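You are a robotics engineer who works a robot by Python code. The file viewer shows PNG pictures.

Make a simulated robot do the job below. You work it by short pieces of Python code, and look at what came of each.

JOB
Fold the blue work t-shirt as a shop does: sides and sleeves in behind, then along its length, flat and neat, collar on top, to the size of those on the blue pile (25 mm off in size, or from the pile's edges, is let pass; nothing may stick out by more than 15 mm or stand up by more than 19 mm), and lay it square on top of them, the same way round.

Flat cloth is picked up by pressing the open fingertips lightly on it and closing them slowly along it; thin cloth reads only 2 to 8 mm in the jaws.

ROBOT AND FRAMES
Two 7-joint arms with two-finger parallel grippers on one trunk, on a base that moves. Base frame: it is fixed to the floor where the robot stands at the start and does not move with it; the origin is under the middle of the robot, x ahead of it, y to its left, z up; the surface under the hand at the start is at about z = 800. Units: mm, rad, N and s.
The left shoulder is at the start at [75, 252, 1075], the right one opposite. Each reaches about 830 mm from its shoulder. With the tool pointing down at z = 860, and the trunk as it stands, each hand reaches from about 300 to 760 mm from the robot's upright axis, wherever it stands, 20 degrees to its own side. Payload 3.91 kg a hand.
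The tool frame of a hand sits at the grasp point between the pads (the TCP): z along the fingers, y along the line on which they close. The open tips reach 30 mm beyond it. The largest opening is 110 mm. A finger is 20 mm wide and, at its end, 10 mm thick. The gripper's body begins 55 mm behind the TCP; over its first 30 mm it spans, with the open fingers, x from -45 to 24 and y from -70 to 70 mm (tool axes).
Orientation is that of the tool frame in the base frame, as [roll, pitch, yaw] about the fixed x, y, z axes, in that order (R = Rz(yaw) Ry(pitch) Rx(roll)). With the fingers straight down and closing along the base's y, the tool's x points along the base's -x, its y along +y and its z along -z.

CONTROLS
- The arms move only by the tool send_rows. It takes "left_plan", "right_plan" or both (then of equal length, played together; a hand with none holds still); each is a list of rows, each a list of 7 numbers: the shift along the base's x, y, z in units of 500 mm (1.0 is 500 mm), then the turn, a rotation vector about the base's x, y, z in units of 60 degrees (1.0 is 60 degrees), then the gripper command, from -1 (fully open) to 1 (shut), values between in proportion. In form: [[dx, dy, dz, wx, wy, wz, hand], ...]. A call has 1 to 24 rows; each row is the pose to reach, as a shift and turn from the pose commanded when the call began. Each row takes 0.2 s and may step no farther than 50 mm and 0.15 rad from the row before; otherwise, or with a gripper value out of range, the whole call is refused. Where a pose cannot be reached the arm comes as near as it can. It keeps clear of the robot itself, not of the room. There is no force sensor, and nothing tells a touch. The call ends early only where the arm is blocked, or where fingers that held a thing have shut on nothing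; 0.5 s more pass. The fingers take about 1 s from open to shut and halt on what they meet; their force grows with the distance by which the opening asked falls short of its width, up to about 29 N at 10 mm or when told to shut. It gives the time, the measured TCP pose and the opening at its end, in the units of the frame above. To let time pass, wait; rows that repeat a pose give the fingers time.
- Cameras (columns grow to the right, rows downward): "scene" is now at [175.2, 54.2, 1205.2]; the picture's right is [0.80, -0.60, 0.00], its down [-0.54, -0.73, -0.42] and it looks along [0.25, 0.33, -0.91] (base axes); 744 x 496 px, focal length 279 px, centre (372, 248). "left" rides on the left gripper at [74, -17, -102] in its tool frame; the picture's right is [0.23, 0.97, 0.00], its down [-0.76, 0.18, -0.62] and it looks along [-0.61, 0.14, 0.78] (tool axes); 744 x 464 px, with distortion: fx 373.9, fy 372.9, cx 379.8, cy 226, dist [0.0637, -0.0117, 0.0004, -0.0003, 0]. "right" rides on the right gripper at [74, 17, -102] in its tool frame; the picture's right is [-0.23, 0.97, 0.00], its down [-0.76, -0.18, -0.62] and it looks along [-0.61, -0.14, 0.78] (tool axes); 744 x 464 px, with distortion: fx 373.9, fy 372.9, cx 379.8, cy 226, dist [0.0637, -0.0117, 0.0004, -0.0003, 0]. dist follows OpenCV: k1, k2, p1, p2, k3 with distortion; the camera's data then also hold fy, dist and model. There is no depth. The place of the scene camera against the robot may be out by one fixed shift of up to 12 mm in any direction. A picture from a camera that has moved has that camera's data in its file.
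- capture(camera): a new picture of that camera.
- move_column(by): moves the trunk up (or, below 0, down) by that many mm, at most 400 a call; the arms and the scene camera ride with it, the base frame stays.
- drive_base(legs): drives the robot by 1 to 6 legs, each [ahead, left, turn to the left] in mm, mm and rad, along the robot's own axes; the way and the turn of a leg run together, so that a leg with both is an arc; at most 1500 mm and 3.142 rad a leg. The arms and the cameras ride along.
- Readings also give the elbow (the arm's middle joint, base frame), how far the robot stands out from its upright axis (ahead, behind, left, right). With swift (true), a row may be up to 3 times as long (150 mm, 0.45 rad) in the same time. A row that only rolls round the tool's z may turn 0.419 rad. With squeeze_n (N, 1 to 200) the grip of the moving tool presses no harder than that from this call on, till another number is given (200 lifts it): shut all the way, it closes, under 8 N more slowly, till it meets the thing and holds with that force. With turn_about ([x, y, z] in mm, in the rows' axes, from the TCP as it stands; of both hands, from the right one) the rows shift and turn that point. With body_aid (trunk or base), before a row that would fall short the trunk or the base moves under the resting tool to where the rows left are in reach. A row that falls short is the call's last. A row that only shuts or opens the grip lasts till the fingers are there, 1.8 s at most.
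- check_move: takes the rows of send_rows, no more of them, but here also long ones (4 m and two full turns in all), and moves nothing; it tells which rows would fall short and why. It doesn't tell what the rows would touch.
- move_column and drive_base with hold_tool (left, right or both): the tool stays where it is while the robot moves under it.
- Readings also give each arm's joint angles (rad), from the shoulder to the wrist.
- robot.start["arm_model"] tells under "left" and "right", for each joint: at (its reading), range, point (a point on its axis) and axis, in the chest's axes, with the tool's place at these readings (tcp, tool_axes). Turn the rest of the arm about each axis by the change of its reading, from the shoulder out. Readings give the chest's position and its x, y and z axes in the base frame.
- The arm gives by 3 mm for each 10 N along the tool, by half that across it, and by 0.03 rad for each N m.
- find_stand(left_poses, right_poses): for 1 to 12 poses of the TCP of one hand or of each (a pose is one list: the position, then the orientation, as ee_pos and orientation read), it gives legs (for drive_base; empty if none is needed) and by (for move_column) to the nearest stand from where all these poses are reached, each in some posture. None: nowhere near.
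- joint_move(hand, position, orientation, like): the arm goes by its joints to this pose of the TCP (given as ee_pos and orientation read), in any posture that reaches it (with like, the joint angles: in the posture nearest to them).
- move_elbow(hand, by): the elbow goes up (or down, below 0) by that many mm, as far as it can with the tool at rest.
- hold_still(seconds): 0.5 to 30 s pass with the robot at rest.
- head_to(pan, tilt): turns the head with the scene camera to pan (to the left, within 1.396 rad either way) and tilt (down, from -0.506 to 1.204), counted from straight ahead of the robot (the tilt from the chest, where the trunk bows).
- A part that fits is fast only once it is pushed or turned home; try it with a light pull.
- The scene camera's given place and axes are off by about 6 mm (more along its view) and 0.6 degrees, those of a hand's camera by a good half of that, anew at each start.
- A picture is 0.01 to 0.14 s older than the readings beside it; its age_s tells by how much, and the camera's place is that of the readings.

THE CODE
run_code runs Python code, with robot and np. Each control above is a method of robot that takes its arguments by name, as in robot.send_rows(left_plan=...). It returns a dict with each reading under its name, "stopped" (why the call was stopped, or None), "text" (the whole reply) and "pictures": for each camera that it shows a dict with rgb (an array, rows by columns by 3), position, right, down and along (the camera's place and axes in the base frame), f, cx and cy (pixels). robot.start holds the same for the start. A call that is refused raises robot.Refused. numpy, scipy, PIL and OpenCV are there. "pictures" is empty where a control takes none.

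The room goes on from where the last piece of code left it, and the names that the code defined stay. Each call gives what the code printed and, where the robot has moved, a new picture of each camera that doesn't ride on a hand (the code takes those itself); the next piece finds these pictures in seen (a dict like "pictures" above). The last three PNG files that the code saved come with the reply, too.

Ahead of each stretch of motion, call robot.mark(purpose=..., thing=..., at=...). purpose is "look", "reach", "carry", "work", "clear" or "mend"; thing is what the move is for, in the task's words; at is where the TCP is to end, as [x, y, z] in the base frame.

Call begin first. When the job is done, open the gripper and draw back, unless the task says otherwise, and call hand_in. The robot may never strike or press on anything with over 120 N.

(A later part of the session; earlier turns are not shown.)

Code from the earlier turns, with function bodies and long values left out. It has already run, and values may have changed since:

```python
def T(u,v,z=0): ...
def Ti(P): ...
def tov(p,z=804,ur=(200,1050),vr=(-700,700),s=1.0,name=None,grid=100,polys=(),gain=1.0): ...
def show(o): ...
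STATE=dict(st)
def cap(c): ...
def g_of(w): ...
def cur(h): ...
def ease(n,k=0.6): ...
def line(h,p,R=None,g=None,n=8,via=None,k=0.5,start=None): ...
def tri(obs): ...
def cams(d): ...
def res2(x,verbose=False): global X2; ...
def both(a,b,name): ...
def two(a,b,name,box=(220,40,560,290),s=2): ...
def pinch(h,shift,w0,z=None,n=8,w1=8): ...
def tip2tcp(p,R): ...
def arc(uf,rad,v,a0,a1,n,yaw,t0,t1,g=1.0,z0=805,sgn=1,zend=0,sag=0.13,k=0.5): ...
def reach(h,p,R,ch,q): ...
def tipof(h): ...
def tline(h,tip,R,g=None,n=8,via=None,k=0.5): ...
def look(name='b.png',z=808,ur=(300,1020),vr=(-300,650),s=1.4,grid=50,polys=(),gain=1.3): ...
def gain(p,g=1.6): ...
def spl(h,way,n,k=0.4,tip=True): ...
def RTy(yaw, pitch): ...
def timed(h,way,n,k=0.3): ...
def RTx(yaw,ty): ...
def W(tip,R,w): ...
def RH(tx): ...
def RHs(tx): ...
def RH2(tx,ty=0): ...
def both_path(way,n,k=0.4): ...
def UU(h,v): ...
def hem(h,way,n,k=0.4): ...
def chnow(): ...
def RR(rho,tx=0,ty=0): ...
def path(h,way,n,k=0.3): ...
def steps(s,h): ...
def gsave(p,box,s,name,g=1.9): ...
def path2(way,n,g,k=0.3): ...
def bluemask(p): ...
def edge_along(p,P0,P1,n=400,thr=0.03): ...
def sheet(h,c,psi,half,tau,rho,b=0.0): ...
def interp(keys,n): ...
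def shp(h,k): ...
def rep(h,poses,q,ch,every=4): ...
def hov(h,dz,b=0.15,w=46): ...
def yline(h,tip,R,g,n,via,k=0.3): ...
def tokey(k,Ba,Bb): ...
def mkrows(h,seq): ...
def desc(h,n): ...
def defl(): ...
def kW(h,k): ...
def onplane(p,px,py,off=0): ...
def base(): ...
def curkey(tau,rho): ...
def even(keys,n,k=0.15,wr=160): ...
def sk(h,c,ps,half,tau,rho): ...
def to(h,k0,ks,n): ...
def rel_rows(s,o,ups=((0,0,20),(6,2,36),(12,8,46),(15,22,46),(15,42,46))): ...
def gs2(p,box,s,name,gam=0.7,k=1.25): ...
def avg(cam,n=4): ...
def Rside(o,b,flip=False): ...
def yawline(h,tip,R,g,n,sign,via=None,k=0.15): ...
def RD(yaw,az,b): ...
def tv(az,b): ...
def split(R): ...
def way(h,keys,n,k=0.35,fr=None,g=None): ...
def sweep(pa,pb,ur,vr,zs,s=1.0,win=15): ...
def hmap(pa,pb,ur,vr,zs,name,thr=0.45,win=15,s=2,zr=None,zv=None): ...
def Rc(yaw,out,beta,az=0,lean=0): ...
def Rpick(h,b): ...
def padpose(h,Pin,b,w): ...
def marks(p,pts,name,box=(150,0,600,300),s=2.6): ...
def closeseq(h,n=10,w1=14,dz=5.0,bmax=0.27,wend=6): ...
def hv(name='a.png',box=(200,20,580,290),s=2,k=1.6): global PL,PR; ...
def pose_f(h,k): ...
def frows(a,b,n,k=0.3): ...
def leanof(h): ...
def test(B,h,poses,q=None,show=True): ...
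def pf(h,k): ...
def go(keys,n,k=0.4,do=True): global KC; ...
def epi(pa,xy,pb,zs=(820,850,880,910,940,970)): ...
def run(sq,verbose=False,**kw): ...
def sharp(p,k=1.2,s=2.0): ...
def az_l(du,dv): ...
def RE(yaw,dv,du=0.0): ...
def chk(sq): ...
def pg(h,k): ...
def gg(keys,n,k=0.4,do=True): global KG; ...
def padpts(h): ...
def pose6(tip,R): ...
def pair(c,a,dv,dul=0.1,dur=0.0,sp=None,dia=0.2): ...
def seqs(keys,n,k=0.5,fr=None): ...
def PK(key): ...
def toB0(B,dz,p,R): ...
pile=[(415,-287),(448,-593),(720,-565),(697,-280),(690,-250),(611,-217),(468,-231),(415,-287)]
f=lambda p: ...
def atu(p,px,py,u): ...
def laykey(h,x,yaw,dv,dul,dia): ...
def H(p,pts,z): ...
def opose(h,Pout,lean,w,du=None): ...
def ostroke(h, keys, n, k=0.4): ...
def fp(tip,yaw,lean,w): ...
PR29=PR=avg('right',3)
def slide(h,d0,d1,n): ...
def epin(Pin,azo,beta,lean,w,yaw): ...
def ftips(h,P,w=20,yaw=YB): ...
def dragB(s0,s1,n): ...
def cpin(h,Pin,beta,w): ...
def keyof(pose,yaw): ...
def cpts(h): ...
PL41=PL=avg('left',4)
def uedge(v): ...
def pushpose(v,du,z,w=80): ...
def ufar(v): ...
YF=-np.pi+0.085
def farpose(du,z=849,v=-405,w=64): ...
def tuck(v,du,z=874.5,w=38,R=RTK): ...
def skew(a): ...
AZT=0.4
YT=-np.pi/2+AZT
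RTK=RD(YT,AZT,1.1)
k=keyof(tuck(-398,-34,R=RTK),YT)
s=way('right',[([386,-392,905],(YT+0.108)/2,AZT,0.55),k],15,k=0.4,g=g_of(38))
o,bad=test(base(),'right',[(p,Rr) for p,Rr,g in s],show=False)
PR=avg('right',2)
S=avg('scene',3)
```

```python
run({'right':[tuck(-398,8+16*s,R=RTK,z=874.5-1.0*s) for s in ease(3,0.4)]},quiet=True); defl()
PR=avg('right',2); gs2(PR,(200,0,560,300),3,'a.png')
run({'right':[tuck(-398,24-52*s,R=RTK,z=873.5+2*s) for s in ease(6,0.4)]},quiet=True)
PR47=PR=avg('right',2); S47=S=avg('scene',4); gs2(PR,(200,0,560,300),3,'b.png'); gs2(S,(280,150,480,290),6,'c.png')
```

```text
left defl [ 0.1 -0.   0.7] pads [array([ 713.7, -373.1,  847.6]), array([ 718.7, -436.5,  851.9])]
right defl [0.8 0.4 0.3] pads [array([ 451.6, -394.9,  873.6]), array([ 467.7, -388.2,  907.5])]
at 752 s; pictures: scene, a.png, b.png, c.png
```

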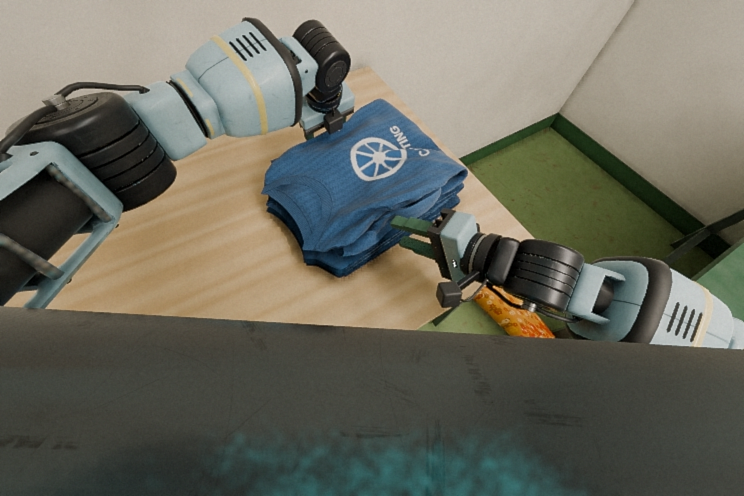

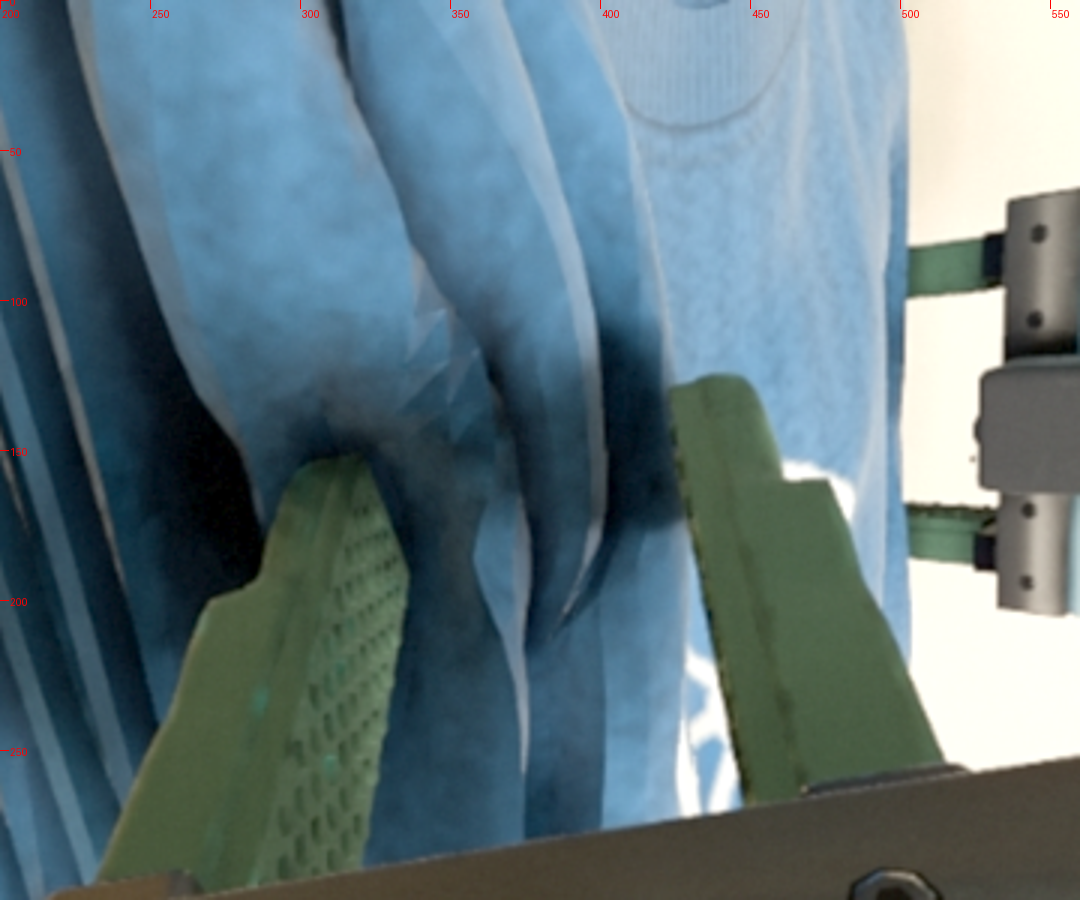

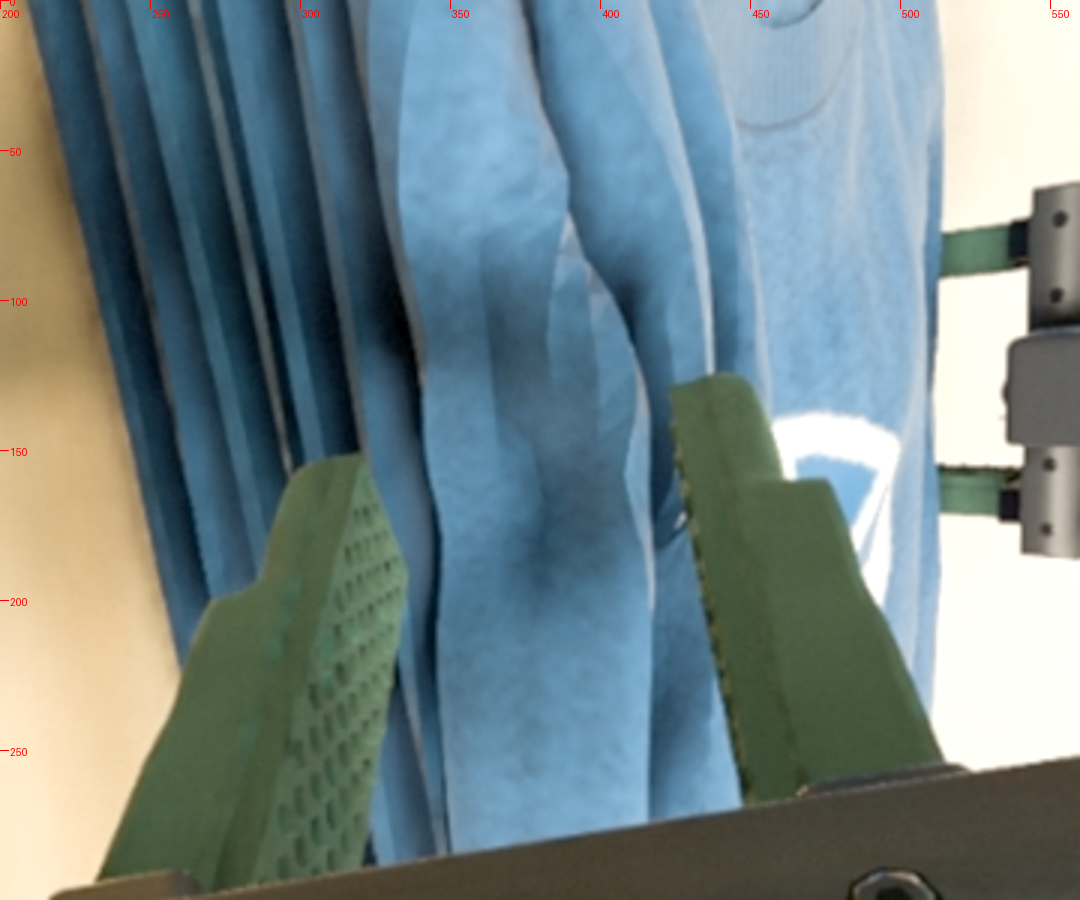

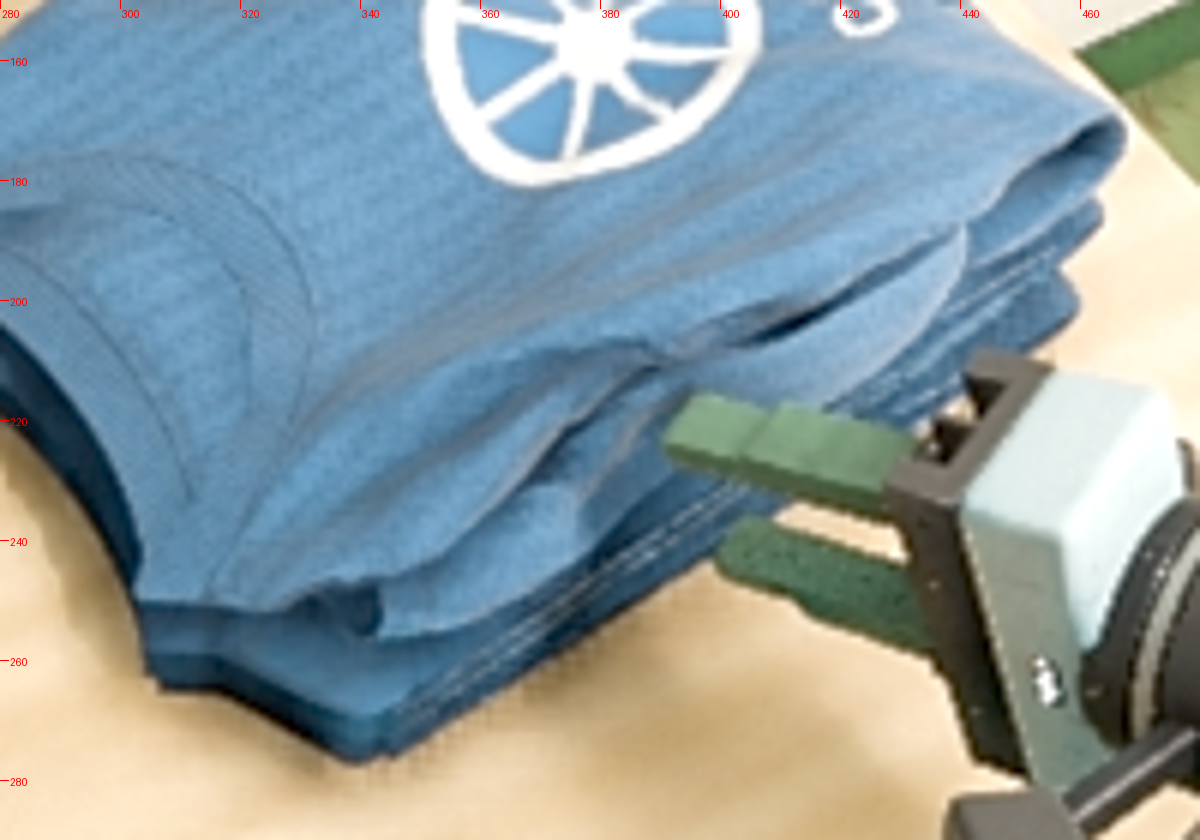

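```python
YS=-np.pi/2+0.108
sq={'left':way('left',[([732,-405,885],YF,-0.16,0.3),([690,-395,950],YF+0.4,-0.4,0.22),([560,-370,955],YS-0.4,-1.0,0.15),([468,-362,935],YS,YS,0.12)],20,k=0.5,g=g_of(46),fr=[0.14,0.36,0.7,1])}
sq['right']=line('right',*tuck(-425,-52,R=RTK,z=876,w=20),n=20,k=0.8)
print({h:steps(sq[h],h) for h in sq})
robot.mark(purpose='reach',thing="near edge of the blue t-shirt's front",at=[float(x) for x in T(460,-365,905)])
run(sq)
PL48=PL=avg('left',4); PR48=PR=avg('right',3); S48=S=avg('scene',3)
gs2(PL,(60,0,620,320),2.4,'a.png'); gs2(PR,(200,0,600,320),3,'b.png')
```

```text
{'left': array([27.214,  0.168]), 'right': array([2.944, 0.   ])}
NOT RUN {'left': array([27.214,  0.168]), 'right': array([2.944, 0.   ])} every row is in reach
at 752 s; pictures: scene, a.png, b.png
```

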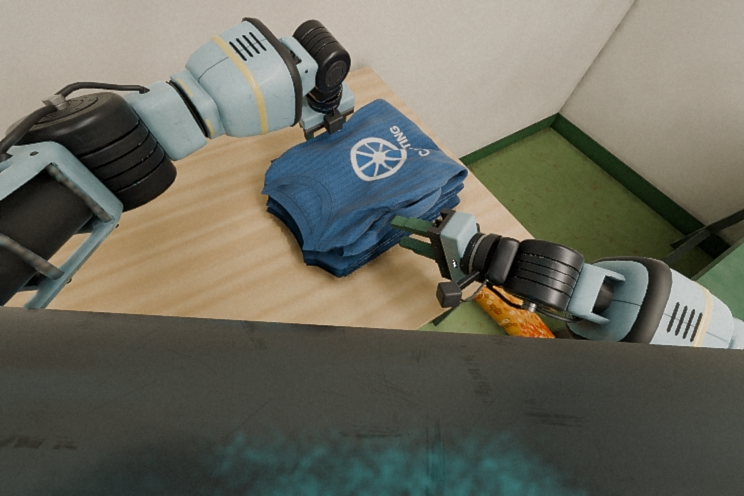

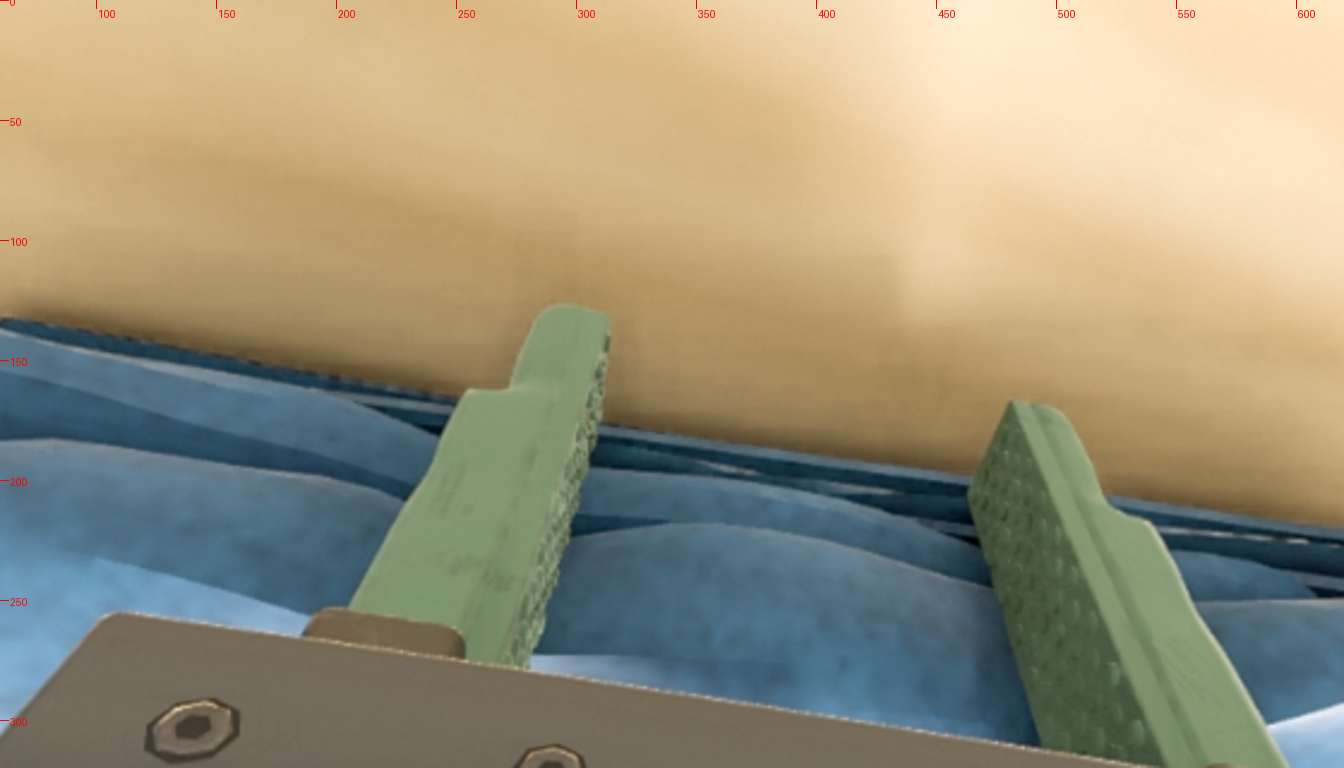

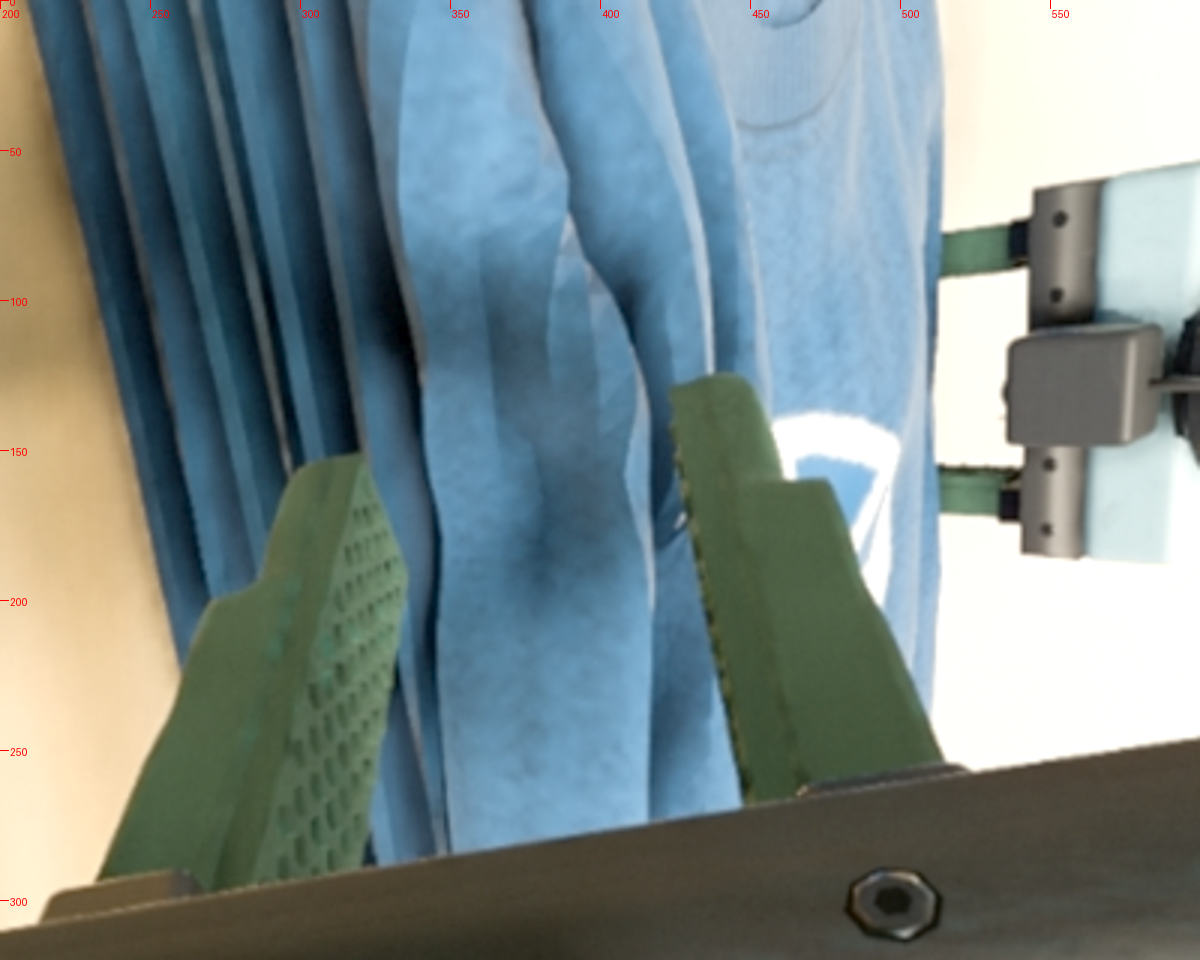

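```python
sq={'left':way('left',[([732,-405,885],YF+0.1,-0.16,0.3),([690,-395,950],YF+0.5,-0.4,0.22),([560,-370,955],YS-0.45,-1.0,0.15),([468,-362,935],YS,YS,0.12)],20,k=0.5,g=g_of(46),fr=[0.14,0.36,0.7,1])}
sq['right']=line('right',*tuck(-425,-52,R=RTK,z=876,w=20),n=20,k=0.8)
print({h:steps(sq[h],h) for h in sq})
if run(sq):
    PL48=PL=avg('left',4); PR48=PR=avg('right',3); S48=S=avg('scene',3)
    gs2(PL,(60,0,620,320),2.4,'a.png'); gs2(PR,(200,0,600,320),3,'b.png')
```

```text
{'left': array([27.214,  0.131]), 'right': array([2.944, 0.   ])}
t 756.9 stopped None base [  78.4 -136.4] -0.582 chest [133.5, -136.4, 1182.4]
  left [ 467.4 -358.5  965.1] rot [-0.092 -0.094 -1.461] w 47.6 q [1.613, 0.339, -1.227, 1.862, 1.241, -1.763, 0.531] elb [ 565.  -55. 1071.]
  right [ 357.5 -439.5  898.2] rot [ 0.969 -0.636 -1.044] w 20.3 q [0.93, 0.993, -1.122, 2.304, -2.632, 0.504, -1.15] elb [ -65. -662. 1005.]
at 757 s; pictures: scene, a.png, b.png
```

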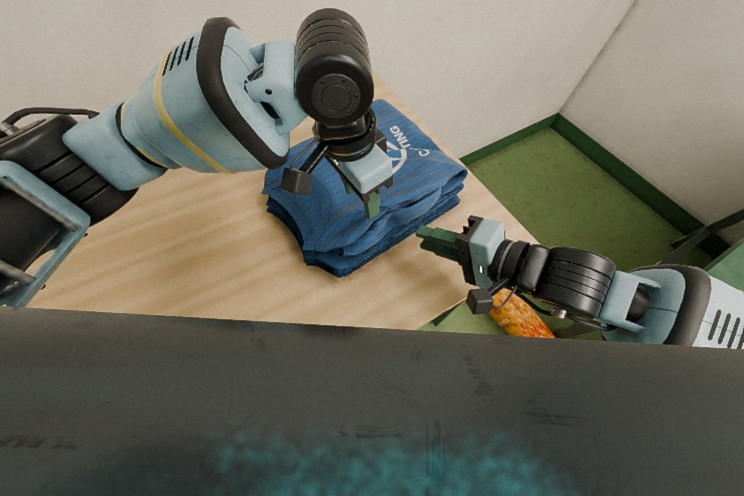

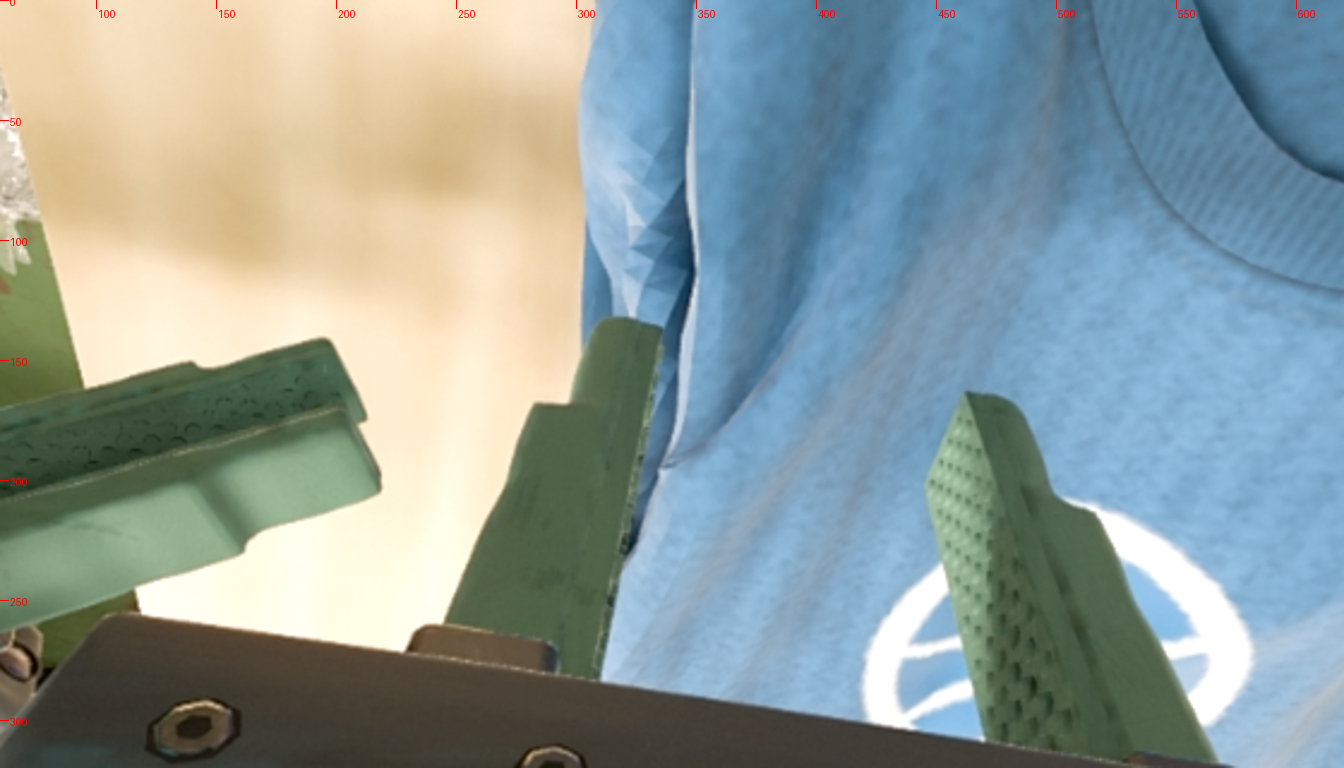

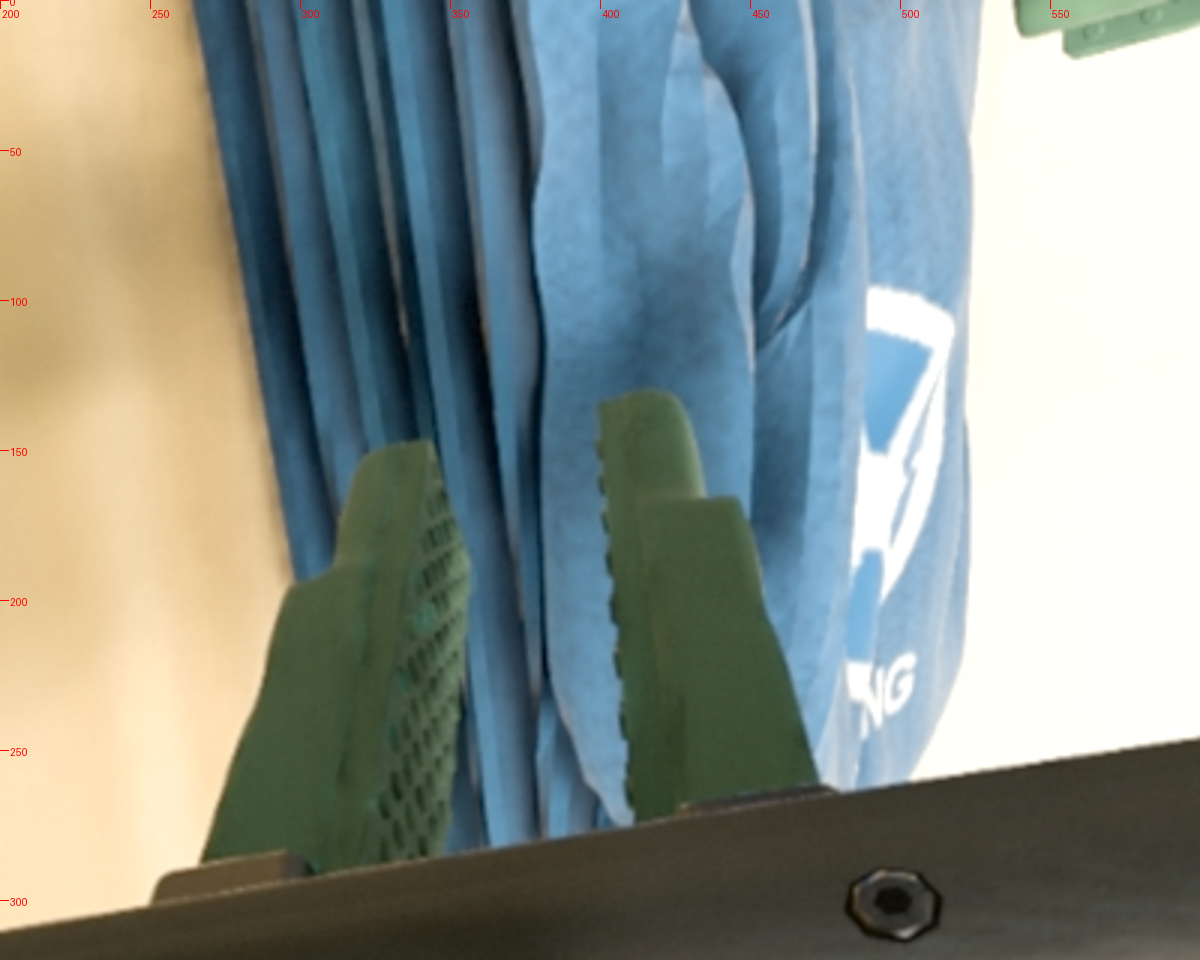

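```python
print(Ti(PL['position']).round(0),Ti(PR['position']).round(0))
print('crease pt',tri([(PL,336,194),(PR,452,115)]))
for z in (875,885): print(z,'top edge',H(PL,[(347,20),(346,70),(349,115),(342,170),(336,195),(318,235),(310,280)],z),'\n   hem edge',H(PL,[(308,5),(301,40),(303,80),(315,120)],z))
tov(PL,z=880,ur=(390,540),vr=(-520,-270),s=4.5,name='a.png',grid=25,gain=1.3,polys=[pile])
tov(S47,z=880,ur=(390,540),vr=(-620,-240),s=3.5,name='b.png',grid=25,gain=1.7,polys=[pile])
```

```text
[ 436. -281. 1055.] [ 256. -405.  960.]
crease pt (array([ 451. , -415.1,  894. ]), [array([ 0.4, -6.6]), array([4.8, 5.3])])
875 top edge [(434, -338), (439, -359), (447, -381), (453, -417), (454, -437), (451, -477), (456, -531)] 
   hem edge [(417, -339), (417, -353), (421, -371), (431, -390)]
885 top edge [(434, -335), (439, -355), (446, -376), (452, -409), (453, -428), (450, -466), (455, -517)] 
   hem edge [(418, -335), (418, -349), (422, -366), (431, -384)]
at 757 s; pictures: a.png, b.png
```

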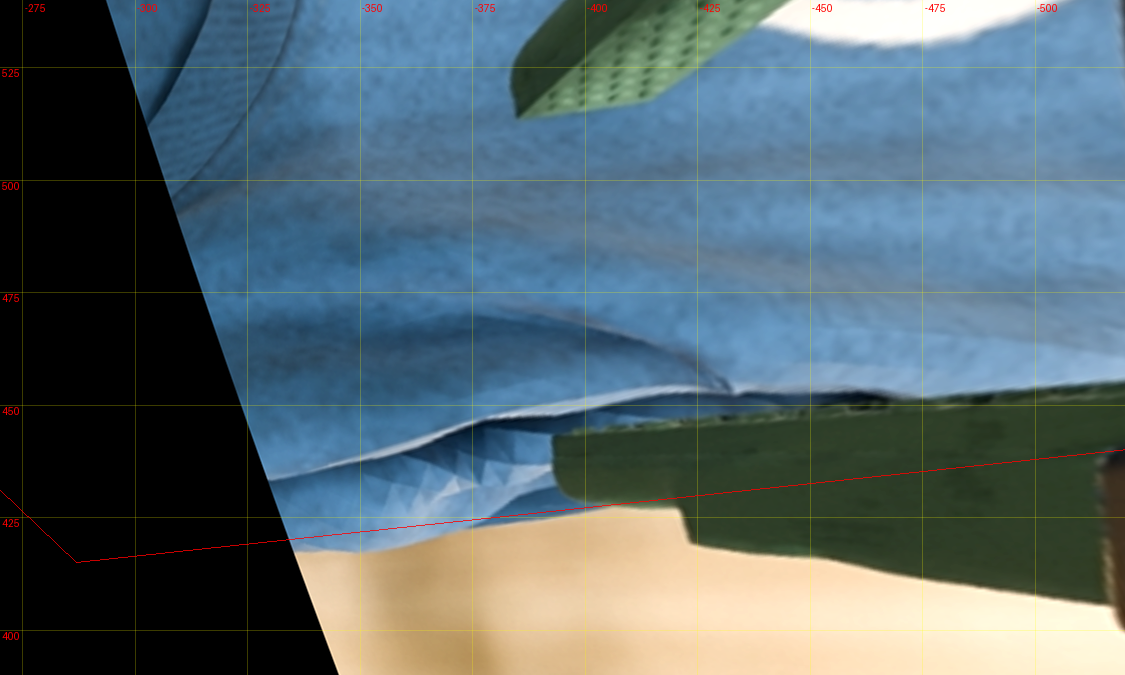

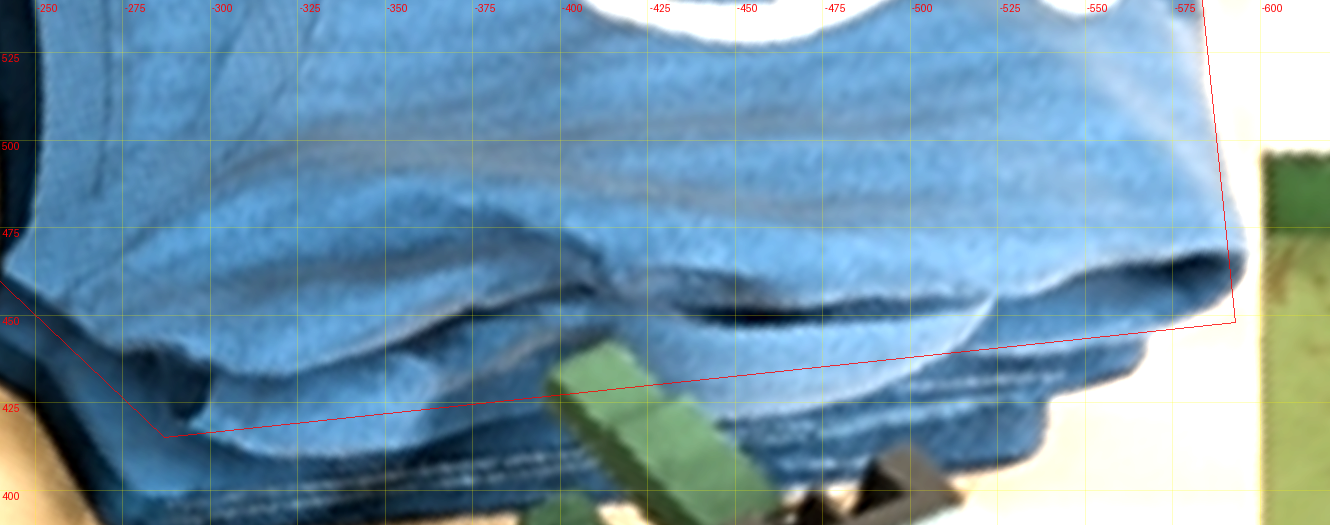

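```python
OS_=np.array([-np.cos(0.108),-np.sin(0.108),0])
def spin(Pin,beta,w,lean=0.12):
    R=Rc(YS,OS_,beta,-np.pi/2,lean); y=R[:,1]*np.sign(R[:,1]@OS_); return W(np.array(Pin,float)+y*w/2,R,w)
PS=np.array([473,-386,875.])
run({'left':line('left',*spin(PS,-0.13,32),n=5,k=0.7)},quiet=True); defl()
PL=avg('left',2); PR=avg('right',2); two(dict(PL,rgb=f(PL)),dict(PR,rgb=f(PR)),'a.png',(240,0,560,280),3)
```

```text
left defl [ 0.  -0.2  0.9] pads [array([ 442. , -389.6,  880. ]), array([ 472.4, -386.3,  876. ])]
right defl [ 0.2 -0.  -0.1] pads [array([ 378. , -430.5,  875.7]), array([ 386.5, -427. ,  893.8])]
at 758 s; pictures: scene, a.png
```

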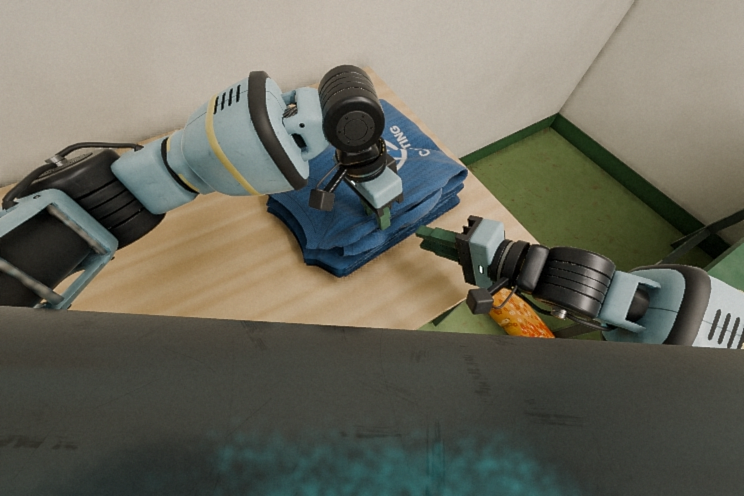

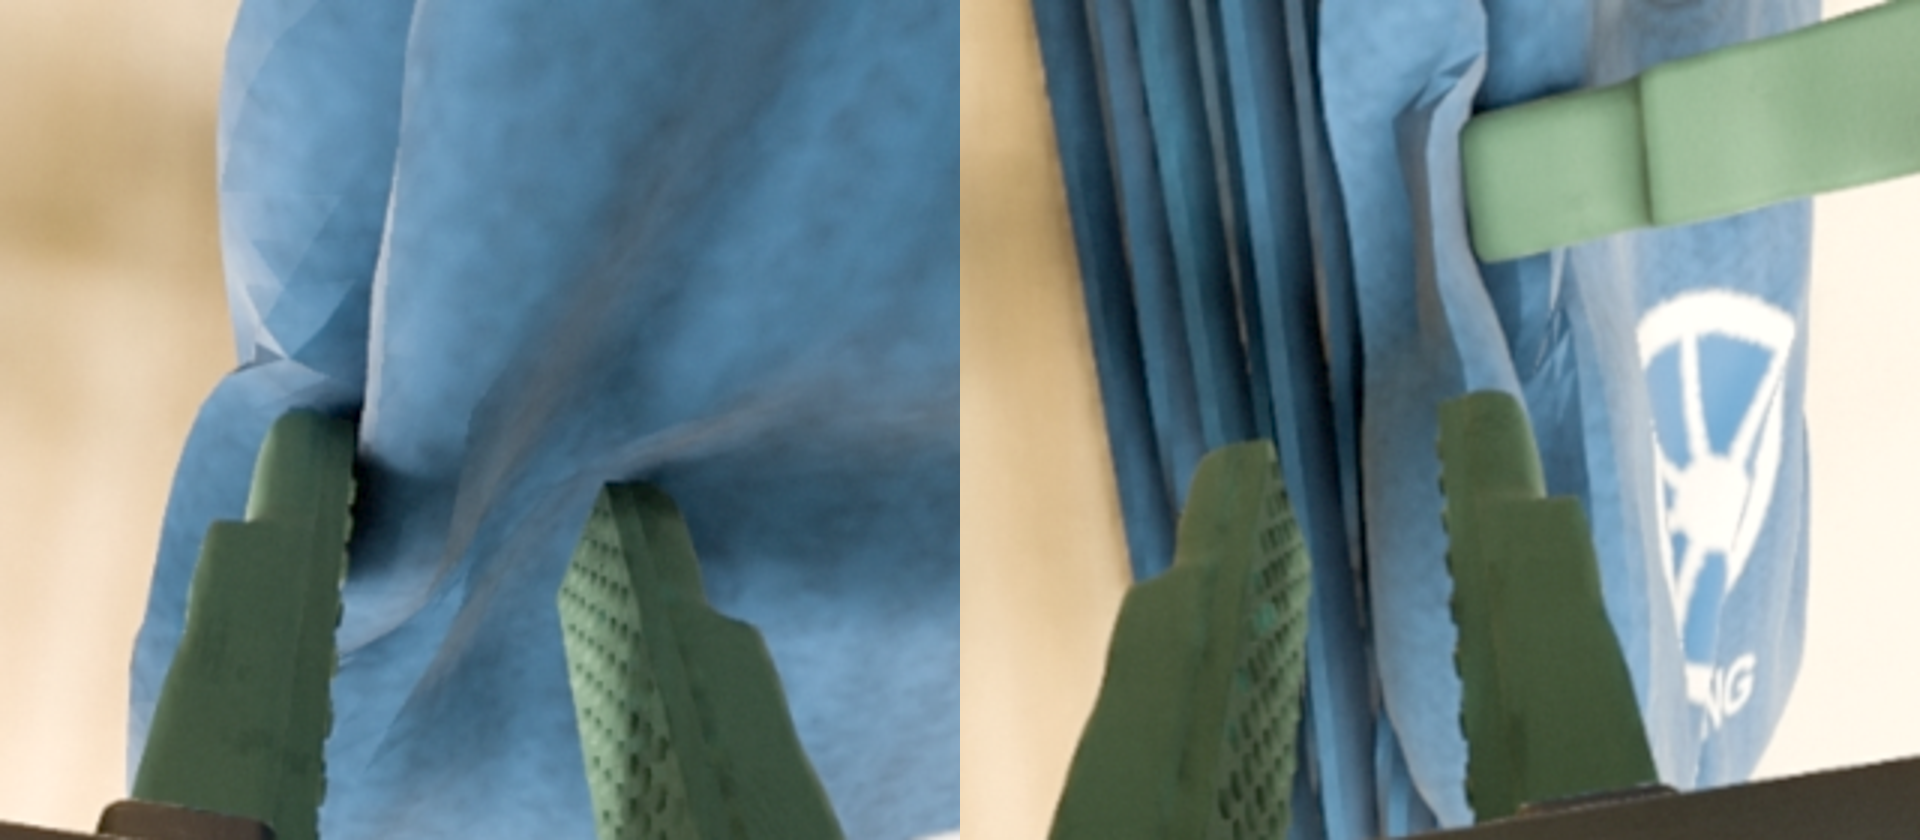

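```python
sq=[spin(PS,b,w) for b,w in((-0.08,27),(-0.03,22),(0.0,17),(0.0,12))]
a,R,g=spin(PS,0.0,7); sq+=[(a,R,1.0),(a,R,1.0)]
run({'left':sq},quiet=True); defl(); w0=STATE['left_grip_width']
a,R,g=spin(PS+[0,0,36],0.3,7,lean=0.2)
run({'left':tline('left',a+30*R[:,2],R,1.0,n=5,k=0.6)},quiet=True); print(w0,STATE['left_grip_width'])
PL=avg('left',2); PR=avg('right',2); two(dict(PL,rgb=f(PL)),dict(PR,rgb=f(PR)),'a.png',(240,0,600,280),3)
S=avg('scene',3); gs2(S,(280,150,480,290),6,'c.png')
```

```text
left defl [-1.4 -0.1  0.9] pads [array([ 464.5, -386.8,  875.9]), array([ 471.8, -386. ,  875.9])]
right defl [-0.2 -0.1 -0.2] pads [array([ 377.6, -430.7,  875.6]), array([ 386.1, -427.1,  893.7])]
7.3 7.0
at 762 s; pictures: scene, c.png
```

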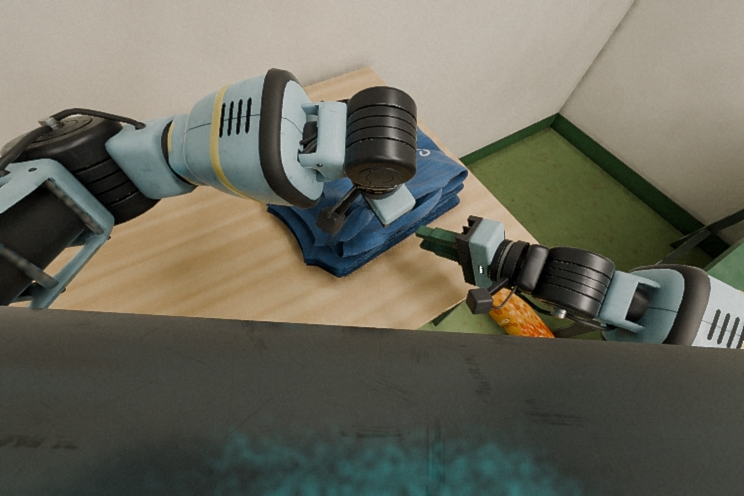

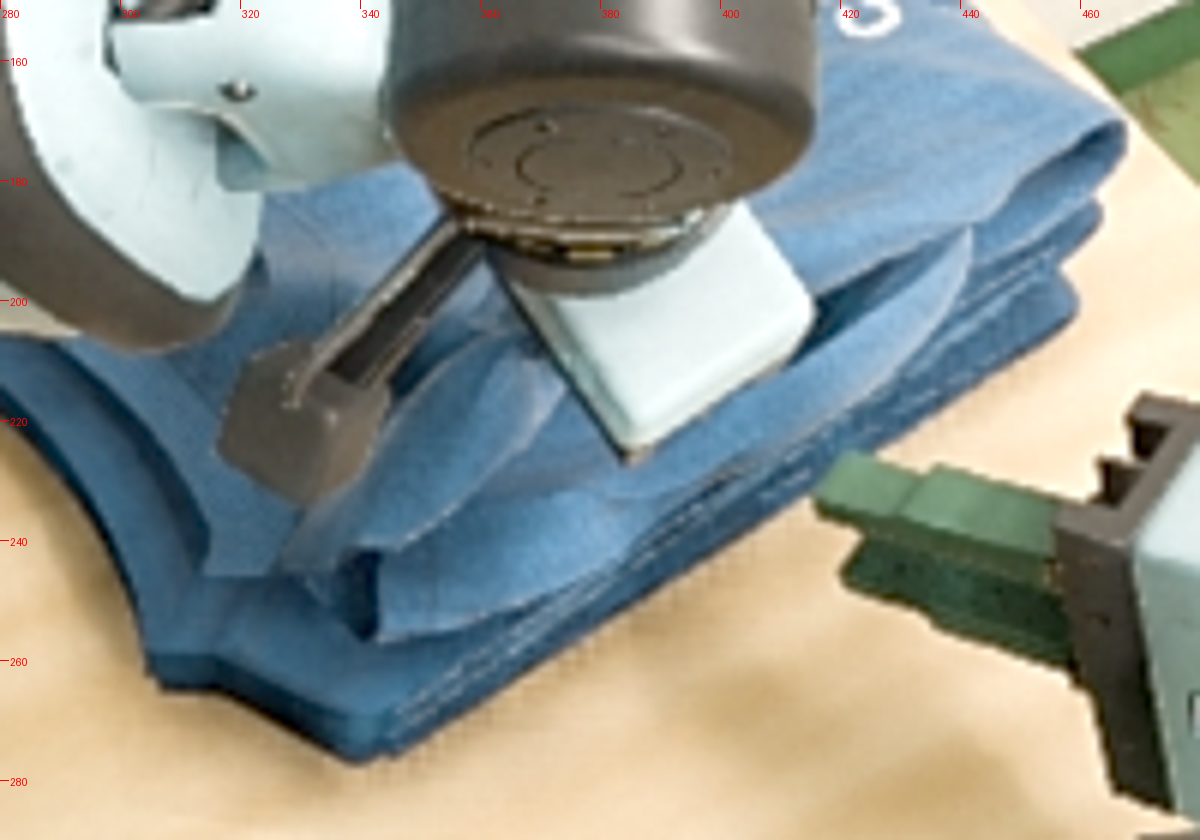

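```python
PL=avg('left',2); PR=avg('right',2); gs2(PL,(150,0,600,300),2.8,'d.png'); gs2(PR,(240,0,640,300),3,'e.png'); defl()
```

```text
left defl [ 0.3 -0.1  0.6] pads [array([ 466.6, -386.8,  909.6]), array([ 473.3, -386. ,  911.6])]
right defl [ 0.2 -0.2 -0.3] pads [array([ 378. , -430.7,  875.5]), array([ 386.5, -427.2,  893.6])]
at 762 s; pictures: d.png, e.png
```

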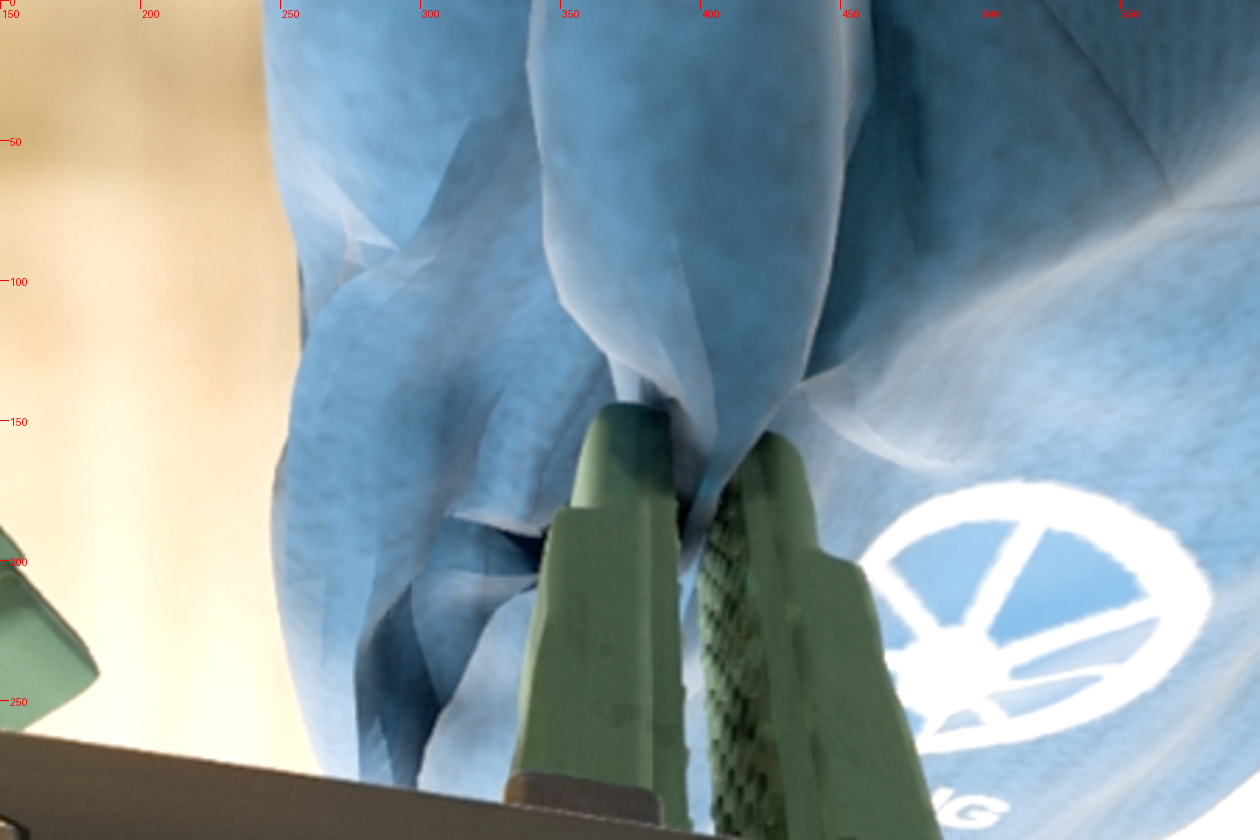

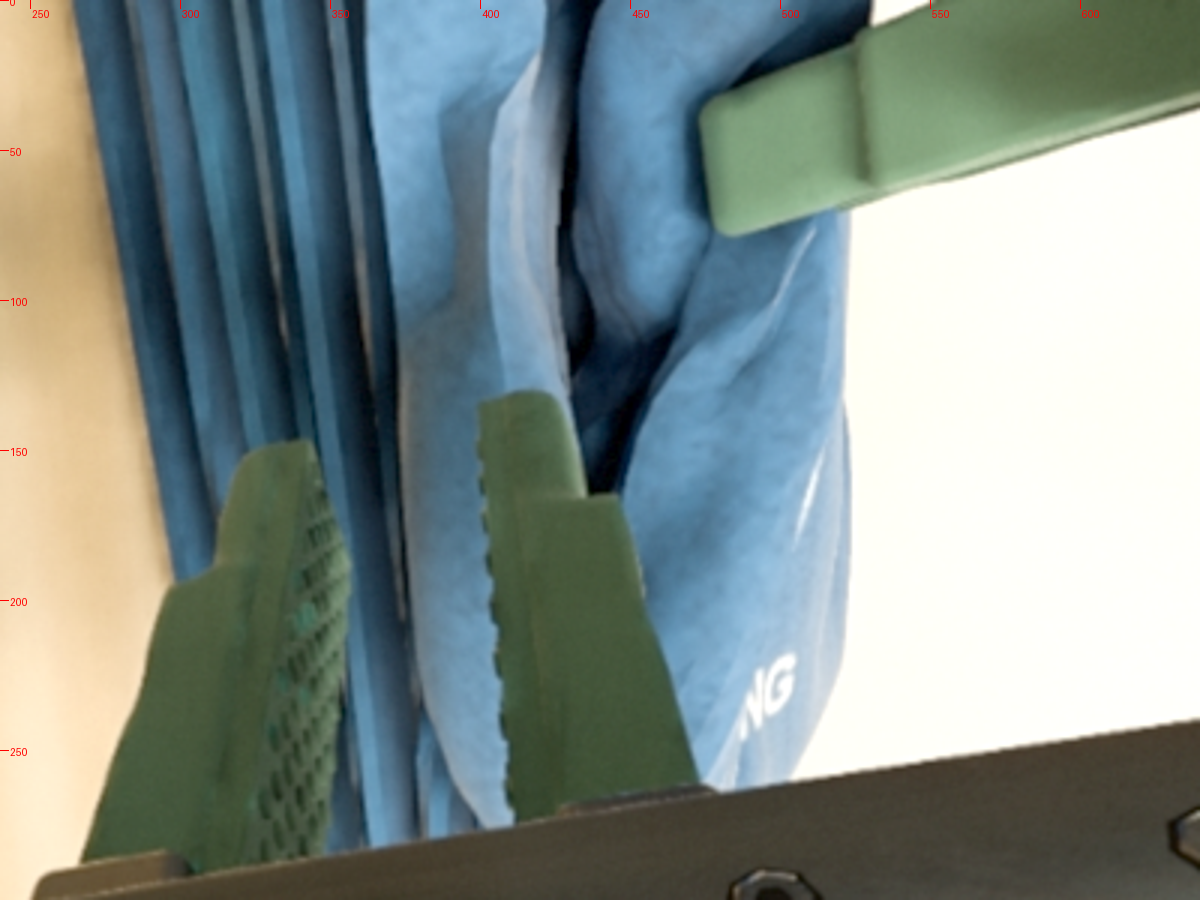

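```python
robot.mark(purpose='work',thing='tuck the bulging side of the blue t-shirt in under its front',at=[float(x) for x in T(*tuck(-452,24,R=RTK,w=3)[0])])
sq=line('right',*tuck(-452,-22,R=RTK,z=875,w=3),n=4,k=0.4)+[tuck(-452,-22+48*s,R=RTK,z=875,w=3) for s in ease(7,0.4)]
run({'right':sq},quiet=True); defl()
PL=avg('left',2); PR=avg('right',2); gs2(PL,(150,0,600,300),2.8,'d.png'); gs2(PR,(200,0,600,300),3,'e.png')
```

```text
left defl [ 0.3 -0.1  0.4] pads [array([ 466.6, -386.8,  909.4]), array([ 473.3, -386. ,  911.4])]
right defl [ 0.6  0.  -0.4] pads [array([ 459.2, -448.9,  874.3]), array([ 460.6, -448.3,  877.4])]
at 764 s; pictures: scene, d.png, e.png
```

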